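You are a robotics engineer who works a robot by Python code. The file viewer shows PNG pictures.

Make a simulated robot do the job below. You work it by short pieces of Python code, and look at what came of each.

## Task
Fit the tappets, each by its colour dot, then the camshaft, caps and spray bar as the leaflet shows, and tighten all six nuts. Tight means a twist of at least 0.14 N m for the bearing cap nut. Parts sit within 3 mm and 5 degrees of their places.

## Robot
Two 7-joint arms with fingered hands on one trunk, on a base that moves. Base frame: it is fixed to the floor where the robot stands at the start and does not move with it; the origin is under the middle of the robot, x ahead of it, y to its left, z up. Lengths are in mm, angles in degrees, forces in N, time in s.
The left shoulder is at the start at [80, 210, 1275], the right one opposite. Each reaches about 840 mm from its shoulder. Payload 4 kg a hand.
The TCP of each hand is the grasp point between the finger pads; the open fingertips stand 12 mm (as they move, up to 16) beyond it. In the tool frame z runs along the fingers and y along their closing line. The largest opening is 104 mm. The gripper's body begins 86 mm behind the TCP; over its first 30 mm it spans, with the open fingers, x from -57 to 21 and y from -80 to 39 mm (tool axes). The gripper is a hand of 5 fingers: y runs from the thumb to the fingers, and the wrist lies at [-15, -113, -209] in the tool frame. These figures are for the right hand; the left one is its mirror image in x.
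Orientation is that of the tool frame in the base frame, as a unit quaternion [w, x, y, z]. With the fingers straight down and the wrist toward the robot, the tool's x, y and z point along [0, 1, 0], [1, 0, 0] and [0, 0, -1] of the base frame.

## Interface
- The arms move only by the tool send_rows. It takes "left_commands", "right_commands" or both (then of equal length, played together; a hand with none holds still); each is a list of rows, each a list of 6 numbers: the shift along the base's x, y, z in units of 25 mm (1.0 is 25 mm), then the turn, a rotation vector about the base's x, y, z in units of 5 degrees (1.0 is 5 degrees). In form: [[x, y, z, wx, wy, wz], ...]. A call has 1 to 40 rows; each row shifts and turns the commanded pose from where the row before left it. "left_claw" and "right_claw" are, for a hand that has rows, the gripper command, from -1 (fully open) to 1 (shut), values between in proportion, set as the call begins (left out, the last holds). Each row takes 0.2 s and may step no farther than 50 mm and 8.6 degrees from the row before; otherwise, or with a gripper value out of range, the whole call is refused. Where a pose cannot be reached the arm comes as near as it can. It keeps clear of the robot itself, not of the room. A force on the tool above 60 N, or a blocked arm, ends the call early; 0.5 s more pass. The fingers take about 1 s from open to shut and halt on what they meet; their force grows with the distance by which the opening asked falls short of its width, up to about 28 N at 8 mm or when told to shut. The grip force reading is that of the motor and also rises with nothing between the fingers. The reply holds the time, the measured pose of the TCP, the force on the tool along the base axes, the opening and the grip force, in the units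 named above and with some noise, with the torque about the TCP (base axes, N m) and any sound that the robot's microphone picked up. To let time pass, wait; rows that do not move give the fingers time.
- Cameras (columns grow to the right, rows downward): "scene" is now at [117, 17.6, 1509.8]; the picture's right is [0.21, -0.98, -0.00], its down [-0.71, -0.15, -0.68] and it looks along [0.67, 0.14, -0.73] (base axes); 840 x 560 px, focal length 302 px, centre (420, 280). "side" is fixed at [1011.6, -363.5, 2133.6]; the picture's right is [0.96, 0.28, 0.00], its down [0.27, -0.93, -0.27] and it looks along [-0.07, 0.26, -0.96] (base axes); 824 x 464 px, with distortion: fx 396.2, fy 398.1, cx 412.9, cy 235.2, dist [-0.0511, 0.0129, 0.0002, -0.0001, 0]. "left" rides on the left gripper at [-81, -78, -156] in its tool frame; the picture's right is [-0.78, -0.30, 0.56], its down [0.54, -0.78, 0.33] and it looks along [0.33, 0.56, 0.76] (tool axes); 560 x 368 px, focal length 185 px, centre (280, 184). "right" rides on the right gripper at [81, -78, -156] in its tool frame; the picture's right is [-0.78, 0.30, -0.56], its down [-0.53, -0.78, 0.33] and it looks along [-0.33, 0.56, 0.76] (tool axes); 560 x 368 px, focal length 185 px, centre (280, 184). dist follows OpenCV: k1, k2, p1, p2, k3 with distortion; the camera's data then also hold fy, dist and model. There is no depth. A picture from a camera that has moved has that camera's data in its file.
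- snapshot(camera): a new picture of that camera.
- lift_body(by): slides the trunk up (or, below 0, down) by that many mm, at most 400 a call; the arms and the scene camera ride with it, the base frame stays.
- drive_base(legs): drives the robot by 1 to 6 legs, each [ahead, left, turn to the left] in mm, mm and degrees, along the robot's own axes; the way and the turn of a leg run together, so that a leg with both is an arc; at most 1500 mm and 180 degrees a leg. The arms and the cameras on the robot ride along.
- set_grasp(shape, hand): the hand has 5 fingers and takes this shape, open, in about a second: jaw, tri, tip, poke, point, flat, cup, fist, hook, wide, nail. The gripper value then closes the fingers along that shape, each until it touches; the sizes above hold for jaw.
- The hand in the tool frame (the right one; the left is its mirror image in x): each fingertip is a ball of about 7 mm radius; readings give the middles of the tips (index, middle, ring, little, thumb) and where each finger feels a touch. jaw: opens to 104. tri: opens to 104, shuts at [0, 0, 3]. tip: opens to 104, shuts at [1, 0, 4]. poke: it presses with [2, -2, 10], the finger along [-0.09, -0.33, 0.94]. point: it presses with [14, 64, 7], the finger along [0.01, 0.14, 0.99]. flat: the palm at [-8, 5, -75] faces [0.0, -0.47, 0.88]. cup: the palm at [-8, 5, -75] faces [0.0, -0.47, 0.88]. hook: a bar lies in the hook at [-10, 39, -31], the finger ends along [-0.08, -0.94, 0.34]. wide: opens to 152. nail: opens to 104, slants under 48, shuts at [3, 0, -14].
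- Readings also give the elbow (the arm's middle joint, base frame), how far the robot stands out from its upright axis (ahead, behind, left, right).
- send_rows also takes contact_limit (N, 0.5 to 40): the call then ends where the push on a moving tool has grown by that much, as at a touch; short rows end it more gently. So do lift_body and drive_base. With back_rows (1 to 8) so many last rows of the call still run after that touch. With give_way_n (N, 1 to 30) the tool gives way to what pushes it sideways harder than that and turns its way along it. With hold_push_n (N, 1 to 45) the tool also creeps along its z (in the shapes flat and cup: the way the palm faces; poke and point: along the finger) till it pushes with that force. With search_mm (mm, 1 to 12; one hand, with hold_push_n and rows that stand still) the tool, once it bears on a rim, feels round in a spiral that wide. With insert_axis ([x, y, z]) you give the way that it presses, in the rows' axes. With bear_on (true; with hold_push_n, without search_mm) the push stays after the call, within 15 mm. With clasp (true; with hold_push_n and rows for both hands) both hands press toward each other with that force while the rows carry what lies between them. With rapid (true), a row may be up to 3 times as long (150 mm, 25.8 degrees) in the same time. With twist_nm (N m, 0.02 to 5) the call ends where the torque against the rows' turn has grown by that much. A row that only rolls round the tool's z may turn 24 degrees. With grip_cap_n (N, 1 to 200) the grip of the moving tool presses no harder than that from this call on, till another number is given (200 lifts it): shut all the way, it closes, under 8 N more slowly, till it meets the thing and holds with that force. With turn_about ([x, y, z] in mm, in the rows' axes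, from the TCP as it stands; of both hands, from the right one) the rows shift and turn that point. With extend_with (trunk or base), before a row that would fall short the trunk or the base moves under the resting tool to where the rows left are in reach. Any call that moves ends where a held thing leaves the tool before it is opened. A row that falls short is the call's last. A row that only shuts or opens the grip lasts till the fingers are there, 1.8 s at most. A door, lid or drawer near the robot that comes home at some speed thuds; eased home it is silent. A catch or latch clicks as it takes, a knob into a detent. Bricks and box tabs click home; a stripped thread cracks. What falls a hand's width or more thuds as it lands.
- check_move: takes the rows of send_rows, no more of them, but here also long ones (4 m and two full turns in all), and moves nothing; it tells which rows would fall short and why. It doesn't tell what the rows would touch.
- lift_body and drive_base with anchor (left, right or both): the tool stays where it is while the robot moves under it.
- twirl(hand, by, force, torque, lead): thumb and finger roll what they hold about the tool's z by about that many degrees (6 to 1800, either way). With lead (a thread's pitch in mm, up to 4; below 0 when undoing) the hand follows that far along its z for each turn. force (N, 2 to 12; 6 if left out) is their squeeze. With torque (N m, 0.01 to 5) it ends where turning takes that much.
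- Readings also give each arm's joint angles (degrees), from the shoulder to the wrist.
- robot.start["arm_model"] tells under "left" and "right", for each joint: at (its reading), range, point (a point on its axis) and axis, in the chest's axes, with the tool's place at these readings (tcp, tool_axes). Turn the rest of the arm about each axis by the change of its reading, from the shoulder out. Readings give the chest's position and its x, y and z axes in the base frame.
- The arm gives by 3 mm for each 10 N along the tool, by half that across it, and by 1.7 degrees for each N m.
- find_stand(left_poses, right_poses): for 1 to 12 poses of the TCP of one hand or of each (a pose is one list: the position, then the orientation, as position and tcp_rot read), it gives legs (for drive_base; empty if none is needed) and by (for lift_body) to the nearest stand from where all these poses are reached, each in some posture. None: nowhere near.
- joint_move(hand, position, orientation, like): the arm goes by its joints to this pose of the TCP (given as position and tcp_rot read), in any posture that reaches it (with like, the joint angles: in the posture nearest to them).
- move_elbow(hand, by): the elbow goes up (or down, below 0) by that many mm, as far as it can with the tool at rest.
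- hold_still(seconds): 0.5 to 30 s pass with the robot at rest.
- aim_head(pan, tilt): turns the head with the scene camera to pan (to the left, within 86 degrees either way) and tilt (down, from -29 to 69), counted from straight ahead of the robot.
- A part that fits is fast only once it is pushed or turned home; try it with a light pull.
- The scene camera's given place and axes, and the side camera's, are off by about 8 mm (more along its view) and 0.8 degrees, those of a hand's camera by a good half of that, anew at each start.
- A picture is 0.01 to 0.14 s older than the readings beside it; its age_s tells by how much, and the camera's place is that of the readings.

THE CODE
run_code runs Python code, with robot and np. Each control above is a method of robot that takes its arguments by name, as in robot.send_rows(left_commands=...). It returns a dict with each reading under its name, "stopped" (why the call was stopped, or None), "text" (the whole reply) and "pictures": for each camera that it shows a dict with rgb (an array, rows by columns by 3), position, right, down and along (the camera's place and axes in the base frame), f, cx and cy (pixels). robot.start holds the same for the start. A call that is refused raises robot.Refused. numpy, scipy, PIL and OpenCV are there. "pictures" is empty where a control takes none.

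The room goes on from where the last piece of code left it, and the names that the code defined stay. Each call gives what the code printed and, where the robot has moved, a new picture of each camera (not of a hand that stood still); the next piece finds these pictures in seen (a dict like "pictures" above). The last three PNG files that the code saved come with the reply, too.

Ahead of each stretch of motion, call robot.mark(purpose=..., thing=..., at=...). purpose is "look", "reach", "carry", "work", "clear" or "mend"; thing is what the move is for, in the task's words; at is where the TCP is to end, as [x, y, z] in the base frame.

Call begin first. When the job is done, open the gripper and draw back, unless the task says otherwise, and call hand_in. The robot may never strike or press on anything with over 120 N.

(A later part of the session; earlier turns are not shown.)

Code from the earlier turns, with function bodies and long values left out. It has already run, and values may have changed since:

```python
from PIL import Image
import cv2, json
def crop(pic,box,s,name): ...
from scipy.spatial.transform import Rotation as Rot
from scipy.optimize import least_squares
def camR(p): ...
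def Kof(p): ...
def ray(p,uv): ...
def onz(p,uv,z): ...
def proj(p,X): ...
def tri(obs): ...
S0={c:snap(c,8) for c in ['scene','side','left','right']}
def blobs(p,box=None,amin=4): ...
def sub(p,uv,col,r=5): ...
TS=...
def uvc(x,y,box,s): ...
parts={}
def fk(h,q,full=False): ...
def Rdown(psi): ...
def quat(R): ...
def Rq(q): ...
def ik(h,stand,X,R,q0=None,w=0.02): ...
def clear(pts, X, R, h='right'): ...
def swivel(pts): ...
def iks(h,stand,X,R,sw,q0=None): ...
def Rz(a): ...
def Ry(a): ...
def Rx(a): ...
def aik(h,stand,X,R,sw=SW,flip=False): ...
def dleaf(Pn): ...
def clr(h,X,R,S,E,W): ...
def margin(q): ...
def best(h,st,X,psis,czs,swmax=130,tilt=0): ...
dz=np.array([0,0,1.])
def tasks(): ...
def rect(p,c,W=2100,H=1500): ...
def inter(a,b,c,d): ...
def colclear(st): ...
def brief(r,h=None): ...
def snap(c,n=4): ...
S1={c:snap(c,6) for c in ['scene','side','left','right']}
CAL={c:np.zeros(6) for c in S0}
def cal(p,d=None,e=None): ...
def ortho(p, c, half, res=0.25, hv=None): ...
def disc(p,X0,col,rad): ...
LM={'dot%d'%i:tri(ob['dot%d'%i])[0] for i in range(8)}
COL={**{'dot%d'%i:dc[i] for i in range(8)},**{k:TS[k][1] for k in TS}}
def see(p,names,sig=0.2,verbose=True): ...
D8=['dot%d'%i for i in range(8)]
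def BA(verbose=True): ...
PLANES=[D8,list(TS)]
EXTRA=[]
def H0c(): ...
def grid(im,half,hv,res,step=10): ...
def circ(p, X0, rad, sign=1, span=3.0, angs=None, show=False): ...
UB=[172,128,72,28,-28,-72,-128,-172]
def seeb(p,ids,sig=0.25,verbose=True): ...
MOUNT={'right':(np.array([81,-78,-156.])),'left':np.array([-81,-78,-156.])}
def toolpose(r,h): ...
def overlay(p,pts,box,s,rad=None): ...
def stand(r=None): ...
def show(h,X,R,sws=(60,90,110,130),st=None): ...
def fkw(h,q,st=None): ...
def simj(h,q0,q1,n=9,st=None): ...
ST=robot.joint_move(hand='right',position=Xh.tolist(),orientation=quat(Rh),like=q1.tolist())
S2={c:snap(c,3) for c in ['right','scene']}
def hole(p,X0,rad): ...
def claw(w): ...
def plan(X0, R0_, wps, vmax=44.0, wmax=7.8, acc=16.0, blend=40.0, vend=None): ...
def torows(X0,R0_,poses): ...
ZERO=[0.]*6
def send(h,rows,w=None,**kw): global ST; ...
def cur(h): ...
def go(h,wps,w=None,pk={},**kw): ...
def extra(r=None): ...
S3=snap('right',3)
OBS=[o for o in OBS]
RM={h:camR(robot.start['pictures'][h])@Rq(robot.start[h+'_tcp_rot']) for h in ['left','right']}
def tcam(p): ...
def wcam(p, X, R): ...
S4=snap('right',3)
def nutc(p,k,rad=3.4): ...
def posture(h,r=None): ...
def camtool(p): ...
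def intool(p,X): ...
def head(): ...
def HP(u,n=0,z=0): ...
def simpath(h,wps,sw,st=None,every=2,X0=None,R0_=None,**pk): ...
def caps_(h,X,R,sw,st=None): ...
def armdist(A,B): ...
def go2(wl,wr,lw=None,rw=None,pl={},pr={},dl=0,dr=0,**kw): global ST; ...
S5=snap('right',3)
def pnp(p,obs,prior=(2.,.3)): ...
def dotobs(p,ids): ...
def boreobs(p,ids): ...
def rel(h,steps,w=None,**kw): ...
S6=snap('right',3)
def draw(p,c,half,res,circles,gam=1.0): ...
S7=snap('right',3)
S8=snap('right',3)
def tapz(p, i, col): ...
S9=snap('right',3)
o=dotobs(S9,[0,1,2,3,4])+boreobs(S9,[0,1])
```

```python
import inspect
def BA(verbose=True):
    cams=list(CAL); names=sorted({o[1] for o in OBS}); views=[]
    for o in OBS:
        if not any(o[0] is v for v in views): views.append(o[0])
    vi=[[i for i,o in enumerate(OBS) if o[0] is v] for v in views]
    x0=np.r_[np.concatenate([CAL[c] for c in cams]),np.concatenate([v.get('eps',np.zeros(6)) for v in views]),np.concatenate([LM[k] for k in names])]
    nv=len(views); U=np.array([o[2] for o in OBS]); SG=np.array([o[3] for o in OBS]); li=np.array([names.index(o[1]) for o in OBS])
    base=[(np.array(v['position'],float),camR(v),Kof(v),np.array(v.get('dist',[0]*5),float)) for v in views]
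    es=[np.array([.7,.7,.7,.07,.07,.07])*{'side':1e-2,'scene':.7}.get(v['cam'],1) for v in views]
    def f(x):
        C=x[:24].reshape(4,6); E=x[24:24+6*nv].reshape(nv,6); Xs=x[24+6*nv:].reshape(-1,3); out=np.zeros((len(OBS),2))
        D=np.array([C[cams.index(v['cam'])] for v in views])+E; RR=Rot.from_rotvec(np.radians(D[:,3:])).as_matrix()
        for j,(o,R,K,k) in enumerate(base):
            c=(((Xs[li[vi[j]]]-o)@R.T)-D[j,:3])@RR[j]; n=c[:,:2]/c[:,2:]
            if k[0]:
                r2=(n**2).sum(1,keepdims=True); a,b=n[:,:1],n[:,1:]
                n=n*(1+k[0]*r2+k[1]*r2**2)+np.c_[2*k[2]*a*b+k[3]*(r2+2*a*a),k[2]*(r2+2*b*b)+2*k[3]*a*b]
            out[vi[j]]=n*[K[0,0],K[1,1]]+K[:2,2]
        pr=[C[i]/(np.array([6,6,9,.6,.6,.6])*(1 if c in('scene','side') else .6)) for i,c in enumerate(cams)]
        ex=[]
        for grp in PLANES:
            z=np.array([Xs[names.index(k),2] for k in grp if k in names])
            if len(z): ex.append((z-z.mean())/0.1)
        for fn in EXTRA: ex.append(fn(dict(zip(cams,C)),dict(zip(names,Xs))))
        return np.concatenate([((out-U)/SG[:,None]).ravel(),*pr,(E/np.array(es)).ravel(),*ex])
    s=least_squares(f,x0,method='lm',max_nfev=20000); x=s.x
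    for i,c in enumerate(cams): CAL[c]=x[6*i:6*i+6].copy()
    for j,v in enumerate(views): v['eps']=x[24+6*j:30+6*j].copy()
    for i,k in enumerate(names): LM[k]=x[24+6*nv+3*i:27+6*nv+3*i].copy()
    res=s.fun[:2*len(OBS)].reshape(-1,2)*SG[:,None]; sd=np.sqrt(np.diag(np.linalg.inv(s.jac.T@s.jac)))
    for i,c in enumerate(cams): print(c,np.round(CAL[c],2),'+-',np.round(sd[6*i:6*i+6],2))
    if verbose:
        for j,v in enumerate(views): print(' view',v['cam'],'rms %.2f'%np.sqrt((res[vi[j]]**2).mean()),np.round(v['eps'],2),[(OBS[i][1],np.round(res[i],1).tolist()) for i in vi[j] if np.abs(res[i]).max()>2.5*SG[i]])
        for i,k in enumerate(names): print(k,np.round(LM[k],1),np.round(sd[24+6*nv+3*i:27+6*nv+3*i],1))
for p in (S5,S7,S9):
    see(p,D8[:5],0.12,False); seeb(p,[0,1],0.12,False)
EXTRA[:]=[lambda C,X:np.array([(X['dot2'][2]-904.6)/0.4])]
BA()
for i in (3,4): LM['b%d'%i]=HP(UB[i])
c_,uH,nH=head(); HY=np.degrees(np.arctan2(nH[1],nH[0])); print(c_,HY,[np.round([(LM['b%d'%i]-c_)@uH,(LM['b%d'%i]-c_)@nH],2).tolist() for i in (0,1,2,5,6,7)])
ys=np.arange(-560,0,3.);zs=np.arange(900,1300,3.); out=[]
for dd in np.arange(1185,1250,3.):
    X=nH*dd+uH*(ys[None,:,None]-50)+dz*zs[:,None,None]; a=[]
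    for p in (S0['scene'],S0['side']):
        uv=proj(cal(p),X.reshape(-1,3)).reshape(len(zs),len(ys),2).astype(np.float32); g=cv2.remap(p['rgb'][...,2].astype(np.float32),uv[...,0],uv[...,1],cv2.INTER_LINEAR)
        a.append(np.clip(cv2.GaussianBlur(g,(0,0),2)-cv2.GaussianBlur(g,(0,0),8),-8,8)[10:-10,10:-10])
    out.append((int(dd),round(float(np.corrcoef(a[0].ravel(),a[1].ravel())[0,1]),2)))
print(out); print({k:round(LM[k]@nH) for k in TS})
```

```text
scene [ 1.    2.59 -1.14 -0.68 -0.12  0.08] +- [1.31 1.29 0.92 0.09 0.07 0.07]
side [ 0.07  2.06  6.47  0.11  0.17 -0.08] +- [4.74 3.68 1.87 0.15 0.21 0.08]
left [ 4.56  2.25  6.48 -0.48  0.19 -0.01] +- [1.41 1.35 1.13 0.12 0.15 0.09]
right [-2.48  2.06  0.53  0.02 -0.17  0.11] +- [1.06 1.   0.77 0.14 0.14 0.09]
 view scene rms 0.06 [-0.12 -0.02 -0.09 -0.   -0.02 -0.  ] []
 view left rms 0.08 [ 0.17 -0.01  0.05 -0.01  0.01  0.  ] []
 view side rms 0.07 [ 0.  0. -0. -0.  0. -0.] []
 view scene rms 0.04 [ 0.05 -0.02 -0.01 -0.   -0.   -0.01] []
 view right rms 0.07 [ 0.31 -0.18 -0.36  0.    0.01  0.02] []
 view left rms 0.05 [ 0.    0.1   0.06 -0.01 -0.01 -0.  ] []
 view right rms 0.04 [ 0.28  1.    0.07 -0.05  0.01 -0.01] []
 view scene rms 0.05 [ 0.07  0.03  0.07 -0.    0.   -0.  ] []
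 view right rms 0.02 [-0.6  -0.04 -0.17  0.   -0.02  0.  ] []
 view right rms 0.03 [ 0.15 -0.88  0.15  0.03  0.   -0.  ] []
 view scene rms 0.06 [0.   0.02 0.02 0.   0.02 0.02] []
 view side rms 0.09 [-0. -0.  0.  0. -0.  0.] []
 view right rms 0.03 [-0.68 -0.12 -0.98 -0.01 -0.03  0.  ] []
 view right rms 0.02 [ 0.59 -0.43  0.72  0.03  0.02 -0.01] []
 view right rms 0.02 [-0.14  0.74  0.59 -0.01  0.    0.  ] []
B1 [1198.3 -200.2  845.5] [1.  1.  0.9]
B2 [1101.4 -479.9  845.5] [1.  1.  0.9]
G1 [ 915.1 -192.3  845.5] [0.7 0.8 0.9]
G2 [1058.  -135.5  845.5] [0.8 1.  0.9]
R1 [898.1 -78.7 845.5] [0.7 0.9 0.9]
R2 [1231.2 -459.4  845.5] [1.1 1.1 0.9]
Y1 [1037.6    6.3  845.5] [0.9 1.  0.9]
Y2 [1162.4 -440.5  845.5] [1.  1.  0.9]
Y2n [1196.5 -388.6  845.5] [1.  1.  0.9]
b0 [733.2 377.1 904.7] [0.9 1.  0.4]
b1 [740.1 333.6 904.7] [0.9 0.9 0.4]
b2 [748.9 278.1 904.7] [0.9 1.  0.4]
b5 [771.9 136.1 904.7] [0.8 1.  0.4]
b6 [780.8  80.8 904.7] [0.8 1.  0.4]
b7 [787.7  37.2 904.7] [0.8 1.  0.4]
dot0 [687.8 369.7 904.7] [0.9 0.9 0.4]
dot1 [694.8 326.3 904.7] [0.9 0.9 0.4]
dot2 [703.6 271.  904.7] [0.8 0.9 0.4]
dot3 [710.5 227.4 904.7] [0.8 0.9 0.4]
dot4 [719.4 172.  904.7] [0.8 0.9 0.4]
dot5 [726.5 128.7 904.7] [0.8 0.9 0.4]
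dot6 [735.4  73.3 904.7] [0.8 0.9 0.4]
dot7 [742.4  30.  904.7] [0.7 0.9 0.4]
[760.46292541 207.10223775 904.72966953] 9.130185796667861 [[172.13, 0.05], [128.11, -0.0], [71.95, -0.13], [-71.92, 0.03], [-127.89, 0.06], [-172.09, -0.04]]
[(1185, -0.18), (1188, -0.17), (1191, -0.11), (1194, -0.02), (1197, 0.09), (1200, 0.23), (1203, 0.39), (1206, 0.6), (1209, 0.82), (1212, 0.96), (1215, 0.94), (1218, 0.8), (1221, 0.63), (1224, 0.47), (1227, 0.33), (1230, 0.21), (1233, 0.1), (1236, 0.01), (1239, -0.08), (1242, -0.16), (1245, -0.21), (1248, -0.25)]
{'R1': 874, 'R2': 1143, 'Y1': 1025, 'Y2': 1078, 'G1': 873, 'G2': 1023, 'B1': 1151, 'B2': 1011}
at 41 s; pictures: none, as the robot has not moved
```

```python
X,R=cur('right')
B=LM['B1']
wps=[(X+[0,0,55],R,35),(HP(72,80,75),Rdown(35),80),(np.array([1040,30,965.]),Rdown(0),200),(np.r_[B[:2],915],Rdown(-25),40),(np.r_[B[:2],882],Rdown(-25))]
simpath('right',wps,80,every=0)
robot.mark(purpose='reach',thing='blue tappet',at=np.round(B-2*dz,1).tolist())
go('right',wps,w=48); print(posture('right'))
T1=snap('right',2); print(disc(T1,B,'blu',12)[2]-B)
```

```text
rows 20 min arm,hand,margin,|q6| [ 23. 131.  26.  63.]
right [1197.8, -200.1, 883.9] psi -24.8 z [-0.004, -0.0, -1.0] F [0.6, -0.2, -0.2] w 46.9 gf 0.0 q [56, 75, -110, 71, 40, -57, 85] elbow [887, -359, 1207]
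t 46.6 stopped None base [508.8, -11.5, 20.8] cz 1280.2
('sw 97 arm 75 hand 241', array([1196.72889738, -201.79647985,  882.92691605]))
[4.12905043e-01 2.02430340e-03 3.49018592e-11]
at 47 s; pictures: scene, right, side
```

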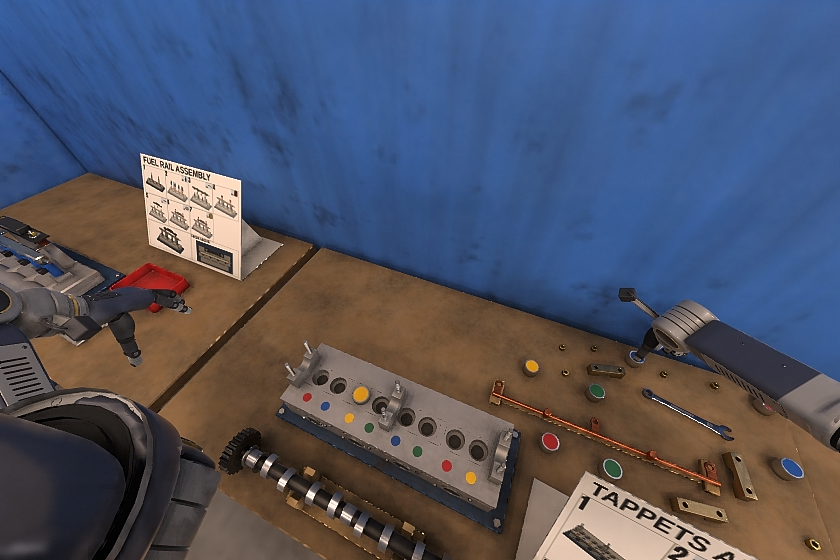

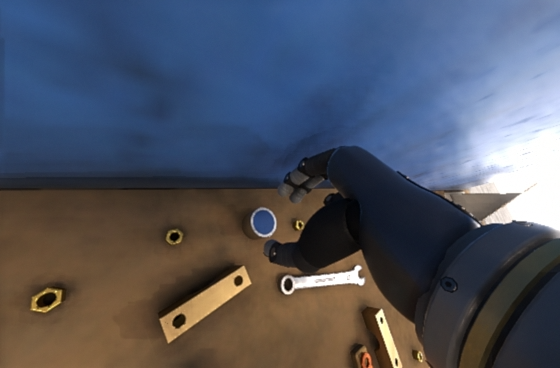

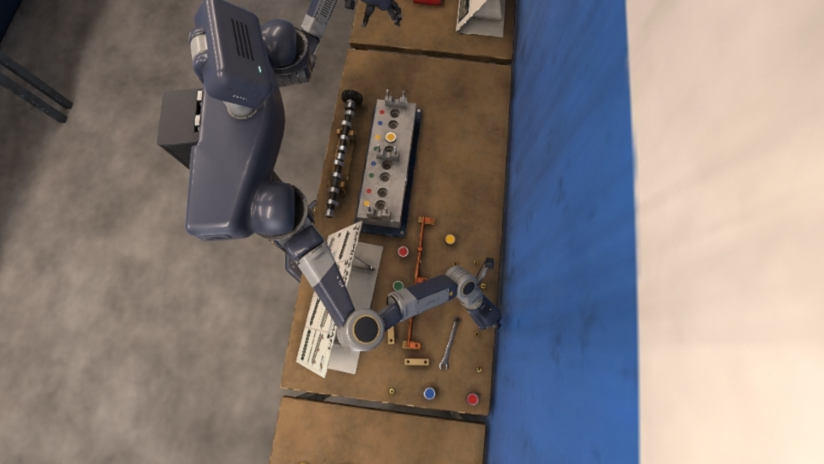

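```python
def truetool(p):
    # tool pose from the (fitted) camera pose and the fitted mount
    h=p['cam']; q=cal(p); d=CAL[h]; Rc=Rot.from_rotvec(np.radians(d[3:])).as_matrix().T@RM[h]; pos=MOUNT[h]+RM[h].T@d[:3]
    R=camR(q).T@Rc; return q['position']-R@pos,R
def fused(p,r=None):
    # camera pose from both readings
    h=p['cam']; r=r or ST; X1,R1=camtool(p); X2=np.array(r[h+'_position']); p['eps']=np.r_[camR(p)@((X2-X1)/2),0,0,0]; return p
for p,hh in ((S7,23.0),(S8,11.6)):
    X,R=truetool(p); print(np.round(R.T@(disc(p,HP(72,0,hh),'yel',12)[2]-X),2))
def tipc(h,r=None):
    t=np.array((r or ST)[h+'_fingertips'])[[0,1,4],:2]
    A=2*(t[1:]-t[0]); b=(t[1:]**2).sum(1)-(t[0]**2).sum(); c=np.linalg.solve(A,b); return c,np.linalg.norm(t[0]-c)
print(tipc('right',{'right_fingertips':[[9.5,20.2,3.6],[-8.7,18.6,3.9],[0,0,0],[0,0,0],[1.0,-22.6,3.2]]}))
HELD={}
def picktap(h,k,ps,ztop=2.0):
    T=snap(h,2); fused(T); B=disc(T,LM[k],COL[k],12)[2]
    if np.linalg.norm(B-LM[k])>4: print('moved',B-LM[k]); return False
    B=(B+LM[k])/2; R=Rdown(ps)
    go(h,[(B-ztop*dz+R@[0,0.6,0],R)],pk=dict(acc=8))
    T=fused(snap(h,2)); X,R=truetool(T); uv,rr,B2=disc(T,LM[k],COL[k],12); t=R.T@(B2-X); print('in tool',np.round(t,1),round(rr,1))
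    if np.abs(t[:2]).max()>4 or not 12.5<rr<15.5: crop(T,(180,130,380,300),5,'a.png'); return False
    dv=R@np.array([t[0],t[1]+.6,0]); dv[2]=0
    if np.linalg.norm(dv)<1.2: dv*=0
    rel(h,[dv,[0,0,0]],w=0,grip_cap_n=14)
    if ST[h+'_gripper_force']<8: send(h,[ZERO],w=0)
    brief(ST,h); T=fused(snap(h,2)); X,R=truetool(T); HELD[h]=(R.T@(disc(T,LM[k],COL[k],12)[2]-X),COL[k]); print('held',np.round(HELD[h][0],2),'tips',tipc(h),posture(h)[0])
    return True
ok=picktap('right','B1',-25)
X,R=cur('right')
wps=[(X+[0,0,70],R,45),(np.array([1040,60,965.]),Rdown(5),200),(HP(128,60,62),Rdown(40),60),(HP(128,0,29),Rdown(40))]
simpath('right',wps,85,every=0)
```

```text
[ 1.75 -0.55 -1.48]
[ 2.63 -0.79 -1.71]
(array([ 2.15698756, -0.58573351]), np.float64(22.044648993911274))
right [1200.7, -199.3, 842.5] psi -25.3 z [0.003, 0.002, -1.0] F [0.9, 0.3, 0.7] w 46.9 gf 0.0 q [54, 70, -111, 65, 37, -53, 87] elbow [890, -350, 1182]
t 47.8 stopped None base [508.8, -11.5, 20.8] cz 1278.2
in tool [-1.9 -0.9 -3.2] 14.9
right [1200.1, -200.4, 842.0] psi -25.2 z [0.004, 0.0, -1.0] F [0.5, 0.4, 0.3] w 27.2 gf 10.3 q [54, 70, -112, 65, 37, -53, 87] elbow [888, -349, 1183]
t 49.4 stopped None base [508.8, -11.5, 20.8] cz 1278.2
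held [ 0.2  -0.45 -3.6 ] tips (array([ 1.16555353, -1.07712221]), np.float64(21.878961420318447)) sw 97 arm 57 hand 245
rows 21 min arm,hand,margin,|q6| [ 28. 141.  31.  58.]
at 49 s; pictures: scene, right, side
```

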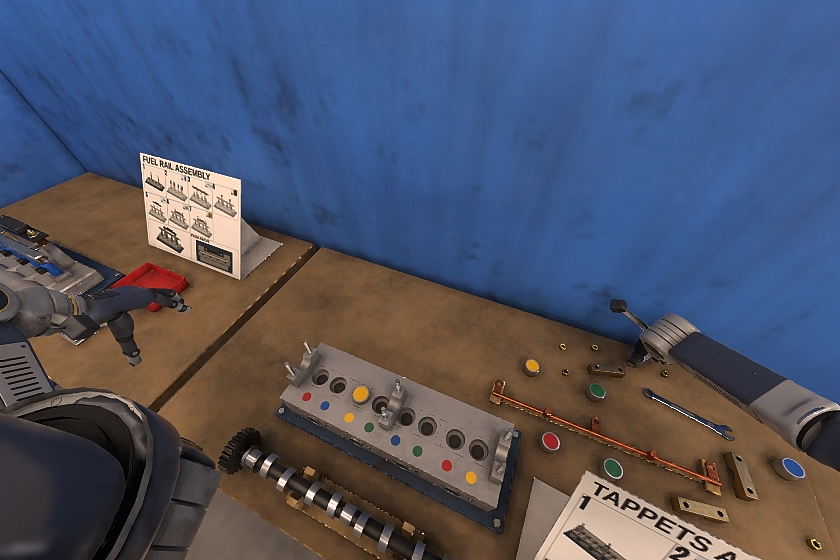

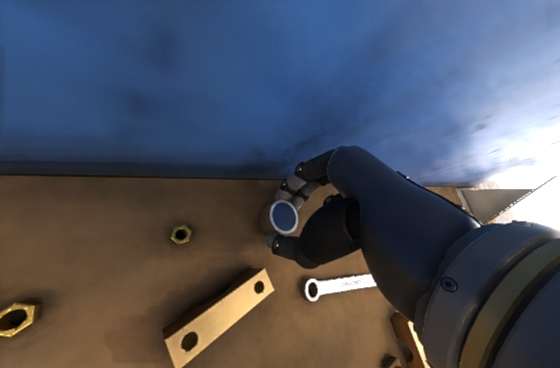

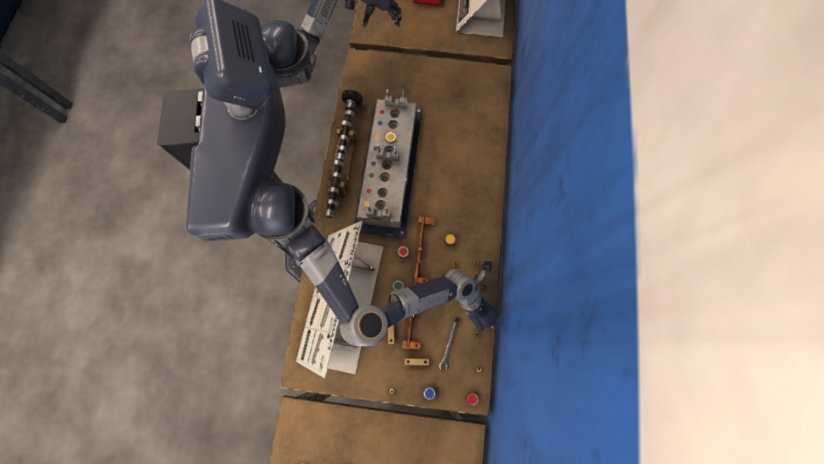

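```python
def headpose(p,dots,bores=()):
    fused(p)
    for it in range(2): e=pnp(p,dotobs(p,dots)+boreobs(p,bores),(3,.5))
    return e
def tapoff(h,i,dots,bores=()):
    p=snap(h,3); e=headpose(p,dots,bores); X,R=truetool(p); t,col=HELD[h]
    Xg=X+R@t; uv,rr,Xd=disc(p,Xg,col,12)
    c,_=tipc(h); Xf=X+R@np.r_[c,t[2]]; o=cal(p)['position']; v=Xd-o; s=((Xf-o)[:2]@v[:2])/(v[:2]@v[:2]); Xn=o+v*s
    tgt=HP(UB[i]); print('pnp',e,'r %.2f'%rr,'by height',np.round(Xd-tgt,2),'by fingers',np.round(Xn-tgt,2),'tool',np.round(X-tgt,2),np.round(R[:,2],4))
    return (Xd+Xn)/2-tgt,p
robot.mark(purpose='carry',thing='blue tappet',at=np.round(HP(128,0,12),1).tolist())
go('right',wps); print(posture('right')[0])
off,p=tapoff('right',1,[0,1,2,3],[0])
Image.fromarray(draw(p,HP(128),40,0.1,[(HP(128),17.4)],.7)).save('a.png')
```

```text
right [736.7, 333.2, 934.5] psi 40.1 z [-0.001, -0.002, -1.0] F [-0.5, -0.9, -1.1] w 25.6 gf 14.0 q [-29, 75, -99, 77, 39, -80, 97] elbow [863, 32, 1202]
t 54.5 stopped None base [508.8, -11.5, 20.8] cz 1276.7
sw 87 arm 82 hand 306
pnp (array([ 0.93, -1.01,  1.  , -0.11, -0.01, -0.01]), 0.05) r 14.56 by height [-2.07  1.1  30.98] by fingers [-3.79  1.28 33.27] tool [-1.6   0.95 27.37] [-0.0022 -0.0052 -1.    ]
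at 55 s; pictures: scene, right, side, a.png
```

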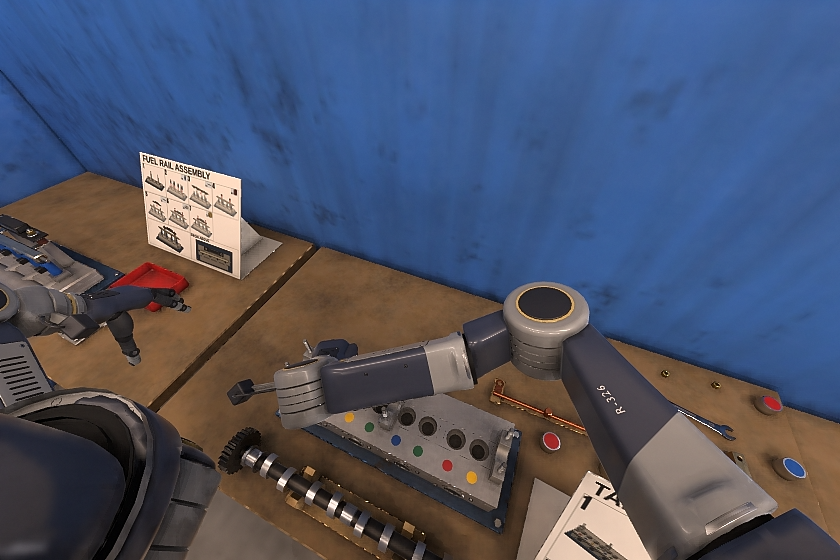

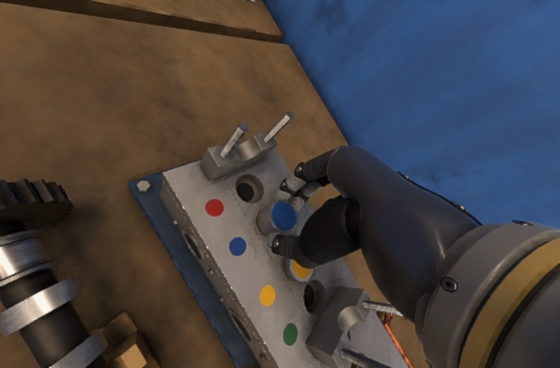

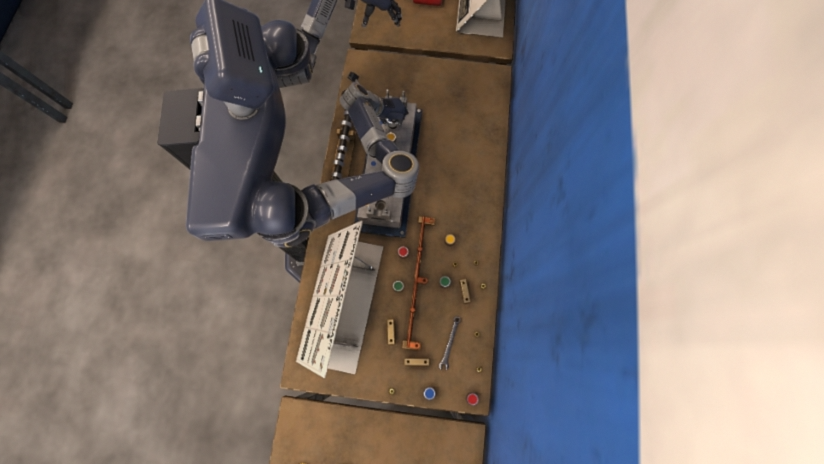

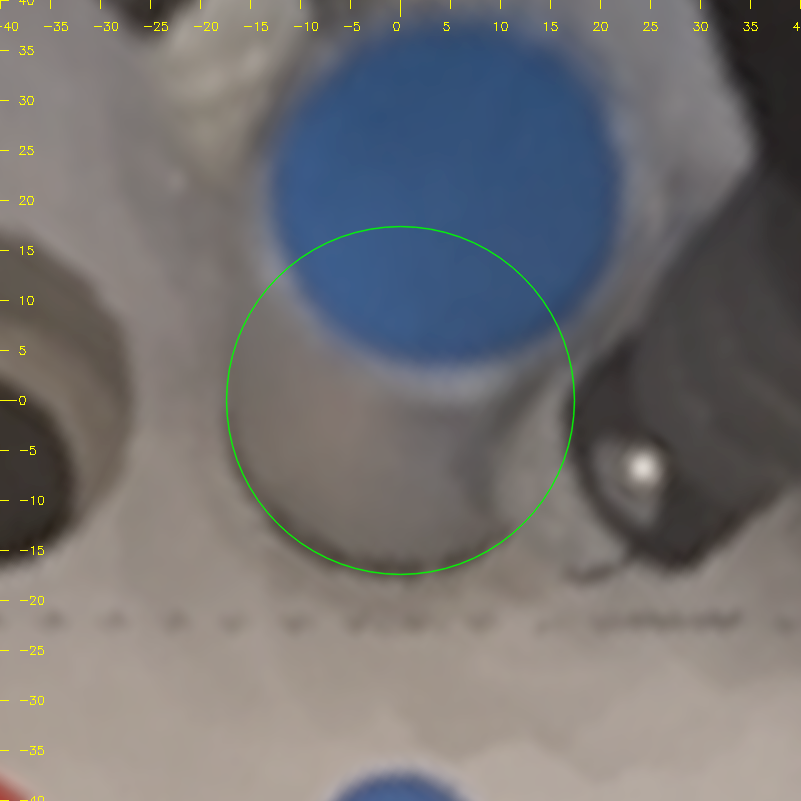

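```python
def sink(h,i,off,dots,bores=(),push=4):
    rel(h,[[-off[0],-off[1],-1.5],[0,0,-1.5]])
    send(h,[ZERO]*3,hold_push_n=push); brief(ST,h); extra()
    p=snap(h,2); e=headpose(p,dots,bores); X,R=truetool(p); t,col=HELD[h]; print('tool',np.round(X-HP(UB[i]),2),'top if centred',tapz(p,i,col))
    return p
p=sink('right',1,off,[0,1,2,3],[0])
Image.fromarray(draw(p,HP(128),40,0.1,[(HP(128),17.4)],.7)).save('a.png')
```

```text
right [742.1, 332.4, 925.2] psi 40.1 z [-0.001, -0.002, -1.0] F [-0.7, -0.3, -0.2] w 25.2 gf 13.8 q [-29, 74, -99, 76, 38, -79, 97] elbow [862, 30, 1194]
t 56.3 stopped None base [508.8, -11.5, 20.8] cz 1276.7
{'left_mean force': [0.19, -0.04, 0.12], 'right_mean force': [-0.08, 0.05, -0.86], 'right_touch': [[6.5, 16.3, 3.1], [-6.3, 13.4, 3.0], None, None, [0.7, -18.1, 3.3]], "right joints allow a turn about the tool's z of": [80.0, -60.0]}
tool [ 2.55 -0.81 19.86] top if centred (np.float64(25.77), array([-0.05, -0.51]))
at 56 s; pictures: scene, right, side, a.png
```

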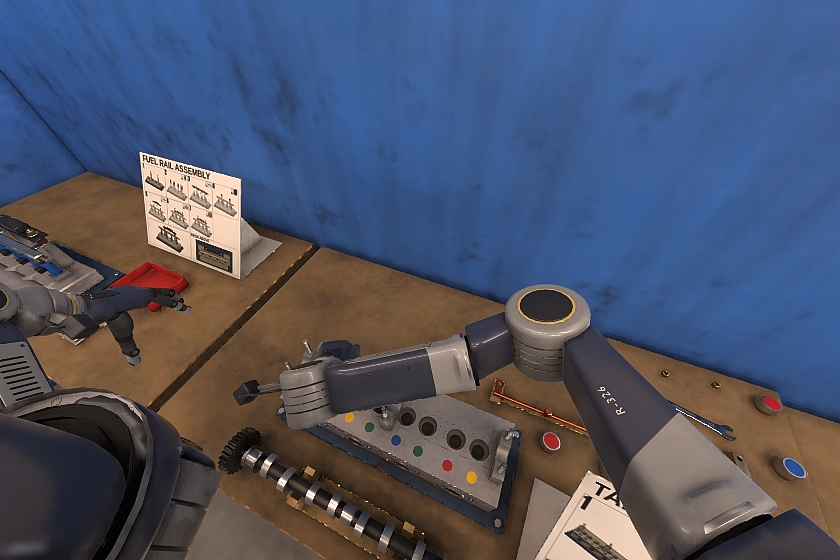

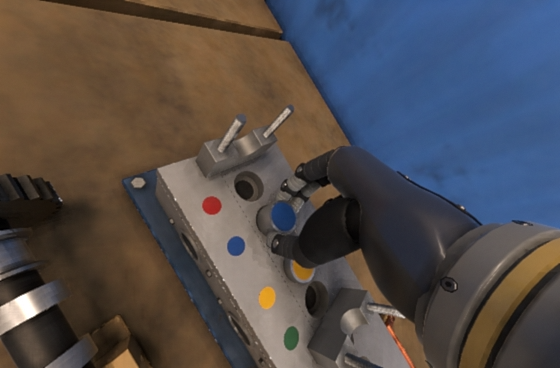

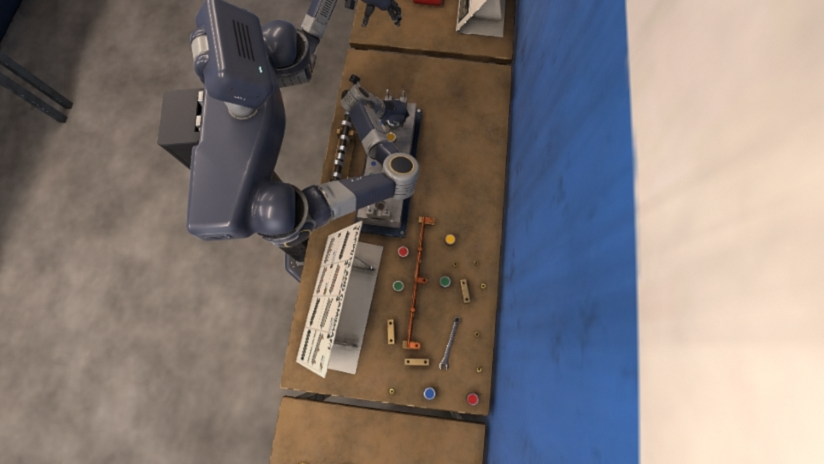

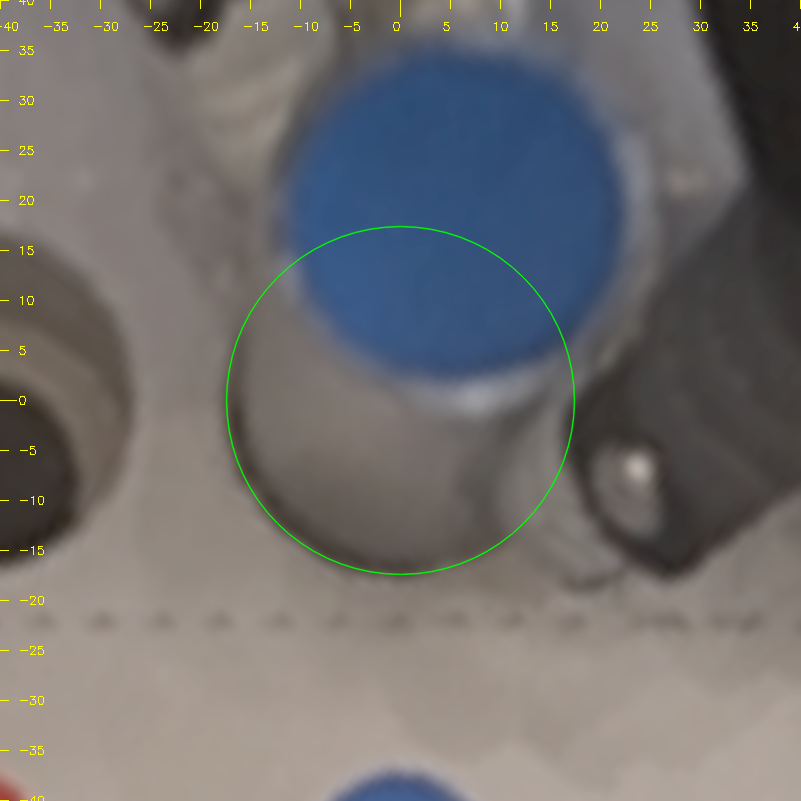

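```python
robot.mark(purpose='work',thing='blue tappet',at=np.round(HP(128,0,12),1).tolist())
rel('right',[[-0.5,0.5,0]]+[[0,0,0]]*6,hold_push_n=4); brief(ST,'right'); extra()
p=snap('right',2); e=headpose(p,[0,1,2,3],[0]); X,R=truetool(p); print('tool',np.round(X-HP(128),2),'top if centred',tapz(p,1,'blu'))
Image.fromarray(draw(p,HP(128),40,0.1,[(HP(128),17.4)],.7)).save('a.png')
```

```text
right [742.0, 333.5, 924.7] psi 40.1 z [-0.001, 0.003, -1.0] F [-1.2, 2.4, 3.1] w 25.2 gf 14.1 q [-29, 74, -99, 76, 38, -79, 97] elbow [863, 32, 1193]
t 57.8 stopped None base [508.8, -11.5, 20.8] cz 1276.7
{'left_mean force': [0.15, 0.02, 0.21], 'right_mean force': [-0.91, 1.69, 2.56], 'right_touch': [[6.6, 15.3, 3.9], [-6.1, 14.0, 3.3], None, None, [-0.2, -18.0, 3.3]], "right joints allow a turn about the tool's z of": [80.0, -60.0]}
tool [ 1.98  0.05 18.1 ] top if centred (np.float64(23.56), array([0.03, 0.27]))
at 58 s; pictures: scene, side, a.png
```

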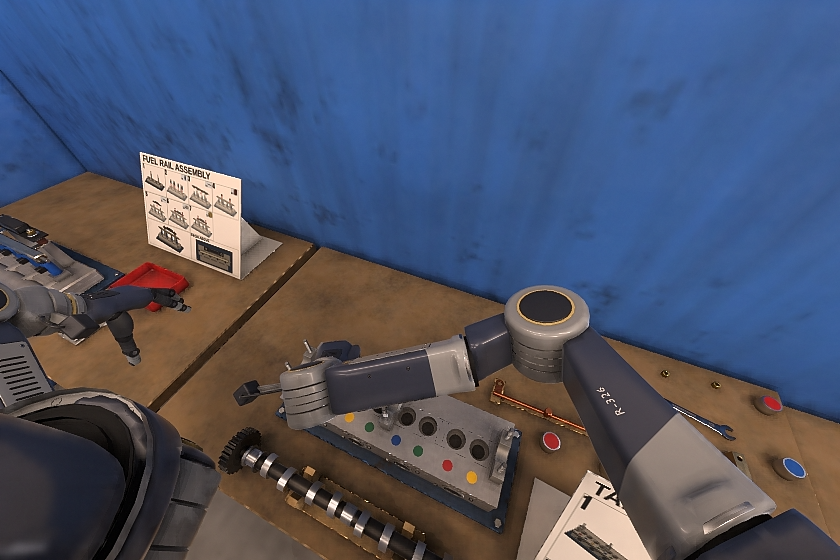

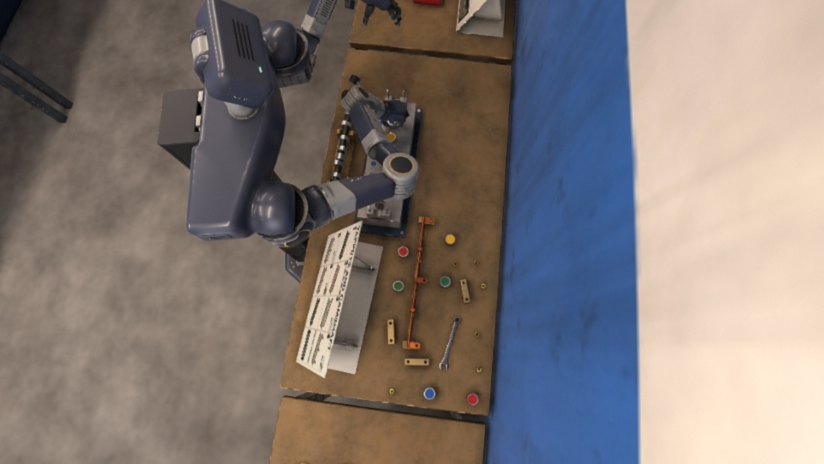

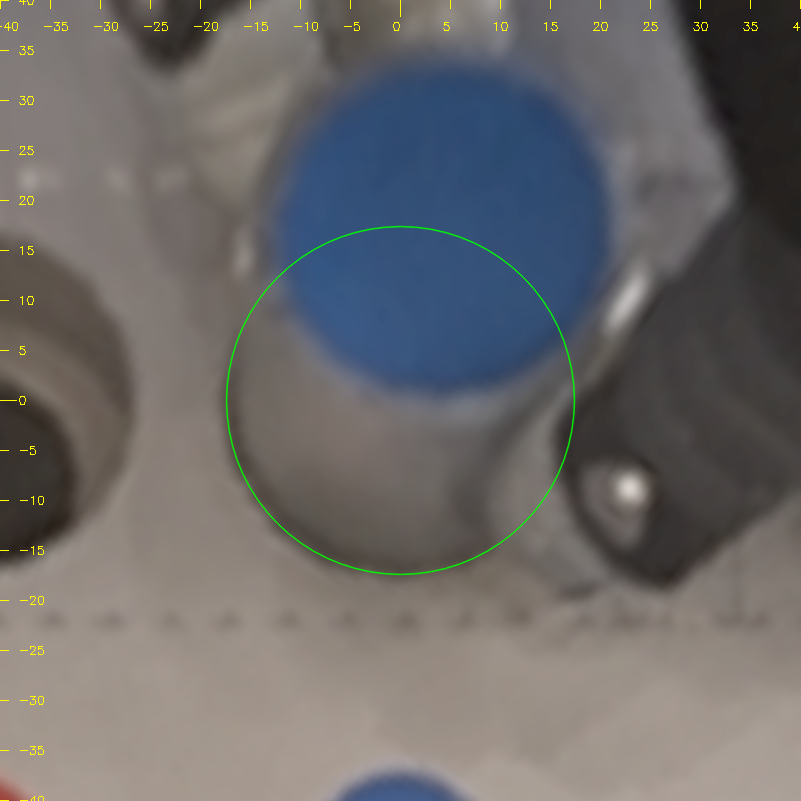

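```python
send('right',[ZERO]*2,hold_push_n=5,search_mm=2); brief(ST,'right'); extra()
p=snap('right',2); e=headpose(p,[0,1,2,3],[0]); X,R=truetool(p); print('tool',np.round(X-HP(128),2),'top if centred',tapz(p,1,'blu'))
```

```text
right [740.8, 333.7, 917.6] psi 39.9 z [-0.006, 0.005, -1.0] F [-0.4, 0.0, -1.0] w 26.0 gf 13.7 q [-29, 72, -99, 76, 37, -78, 97] elbow [862, 31, 1189]
t 61.3 stopped stopped in row 2 (right hand): it sank and bears again, or is held from two sides; the commanded pose is now the measured one base [508.8, -11.5, 20.8] cz 1276.6
{'left_mean force': [-0.05, 0.03, 0.11], 'right_mean force': [0.19, 1.6, 2.71], 'right_touch': [[8.1, 15.2, 3.7], [-6.0, 14.3, 3.1], None, None, [-1.0, -18.6, 3.3]], "right joints allow a turn about the tool's z of": [80.0, -60.0], 'the right tool went since the first touch': [-0.4, 0.9, -7.0], 'stopped in row 2 (right hand)': 'it sank and bears again, or is held from two sides; the commanded pose is now the measured one'}
tool [ 1.52  0.99 11.12] top if centred (np.float64(16.23), array([0.03, 0.25]))
at 61 s; pictures: scene, right, side
```

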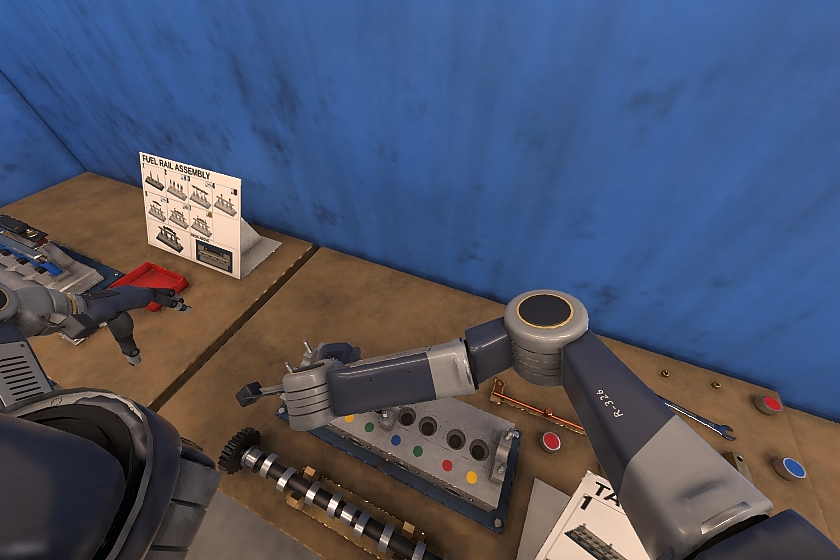

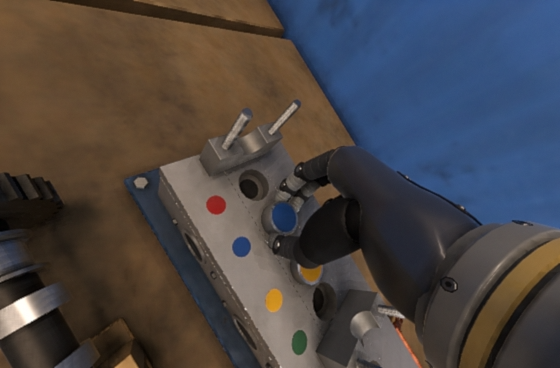

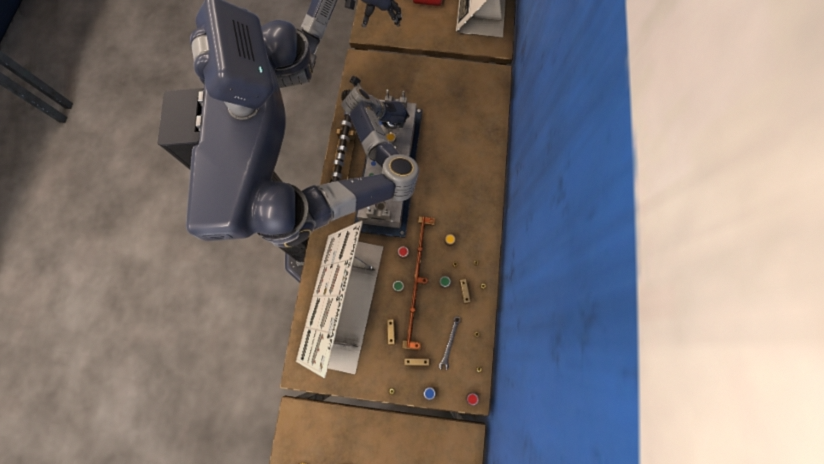

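```python
def letgo(h,i,dots,bores=(),w=46):
    rel(h,[[0,0,1.0],[0,0,0]],w=w)
    p=snap(h,2); headpose(p,dots,bores); z=tapz(p,i,HELD[h][1]); print('seat',z,ST[h+'_grip_width']); return z[0],p
robot.mark(purpose='clear',thing='blue tappet',at=ST['right_position'])
z,p=letgo('right',1,[0,1,2,3],[0])
if z<12.5:
    X,R=cur('right'); B=LM['R2']
    wps=[(X+[0,0,60],R,35),(HP(120,80,80),Rdown(35),80),(np.array([1060,20,975.]),Rdown(0),200),(np.r_[B[:2],925],Rdown(-28),40),(np.r_[B[:2],885],Rdown(-28))]
    simpath('right',wps,88,every=0)
    robot.mark(purpose='reach',thing='red tappet',at=np.round(B-2*dz,1).tolist())
    go('right',wps,w=48); print(posture('right'))
    T2=snap('right',2)
```

```text
seat (np.float64(11.48), array([0.  , 0.05])) 35.3
rows 27 min arm,hand,margin,|q6| [ 33. 137.  30.  39.]
right [1230.9, -457.8, 881.6] psi -27.7 z [-0.005, 0.001, -1.0] F [0.2, 0.0, -0.4] w 48.7 gf 0.1 q [68, 74, -103, 38, 69, -36, 34] elbow [841, -403, 1200]
t 68.8 stopped None base [508.8, -11.5, 20.8] cz 1275.6
('sw 97 arm 49 hand 253', array([1228.96310407, -458.62511985,  882.24978635]))
at 69 s; pictures: scene, right, side
```

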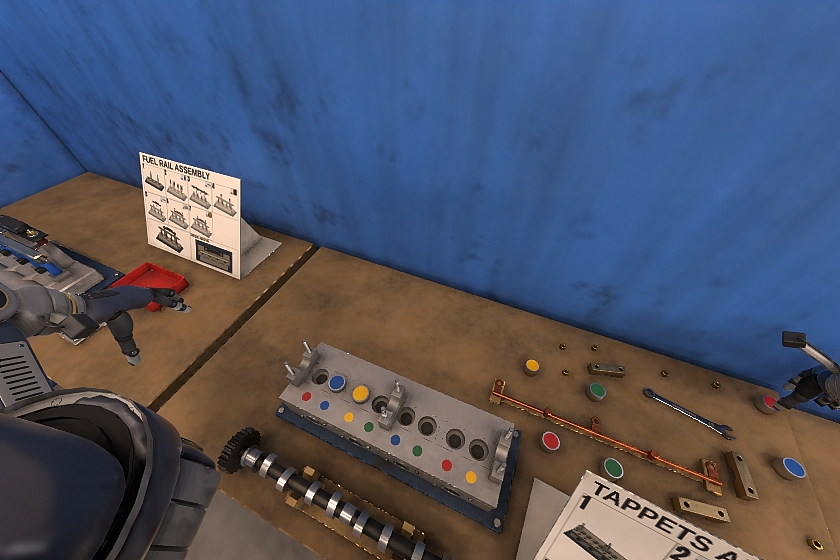

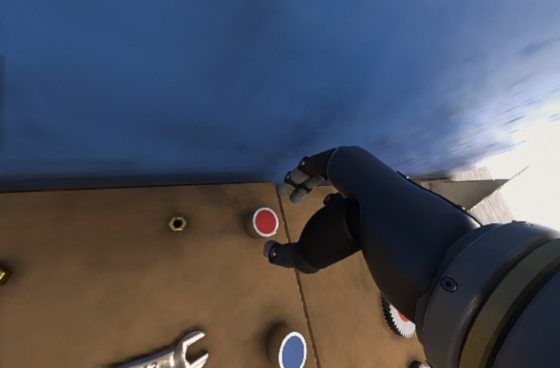

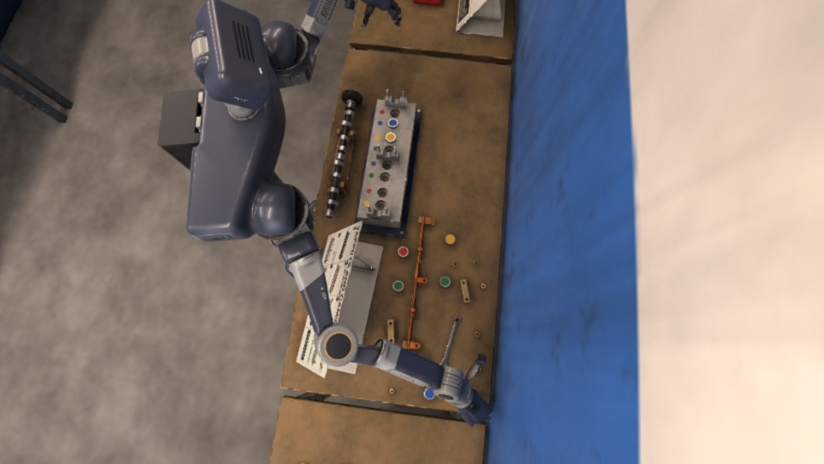

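```python
ZT=LM['B2'][2]-24
for k in ['N1','N2','N3','N4','N5','N6']: LM[k]=onz(cal(S0['side']),proj(S0['side'],parts[k])[0],ZT+7)
for k in ['C1a','C1b','C2a','C2b','C3a','C3b']: LM[k]=onz(cal(S0['side']),proj(S0['side'],parts[k])[0],ZT+22)
VS=[S1['scene'],S1['right'],S2['right'],S3,S4,T1,T2]
ims=[]
for k in ['N1','N2','N3','N4','N5','N6']:
    ims.append(np.hstack([(255*(ortho(cal(p),LM[k],13,0.125)[0]/255.)**.7).astype(np.uint8) for p in VS]))
Image.fromarray(np.vstack(ims)).save('a.png')
ims=[]
for k in ['C1a','C1b','C2a','C2b','C3a','C3b']:
    ims.append(np.hstack([(255*(ortho(cal(p),LM[k],13,0.125)[0]/255.)**.7).astype(np.uint8) for p in VS]))
Image.fromarray(np.vstack(ims)).save('b.png')
```

```text
at 69 s; pictures: a.png, b.png
```

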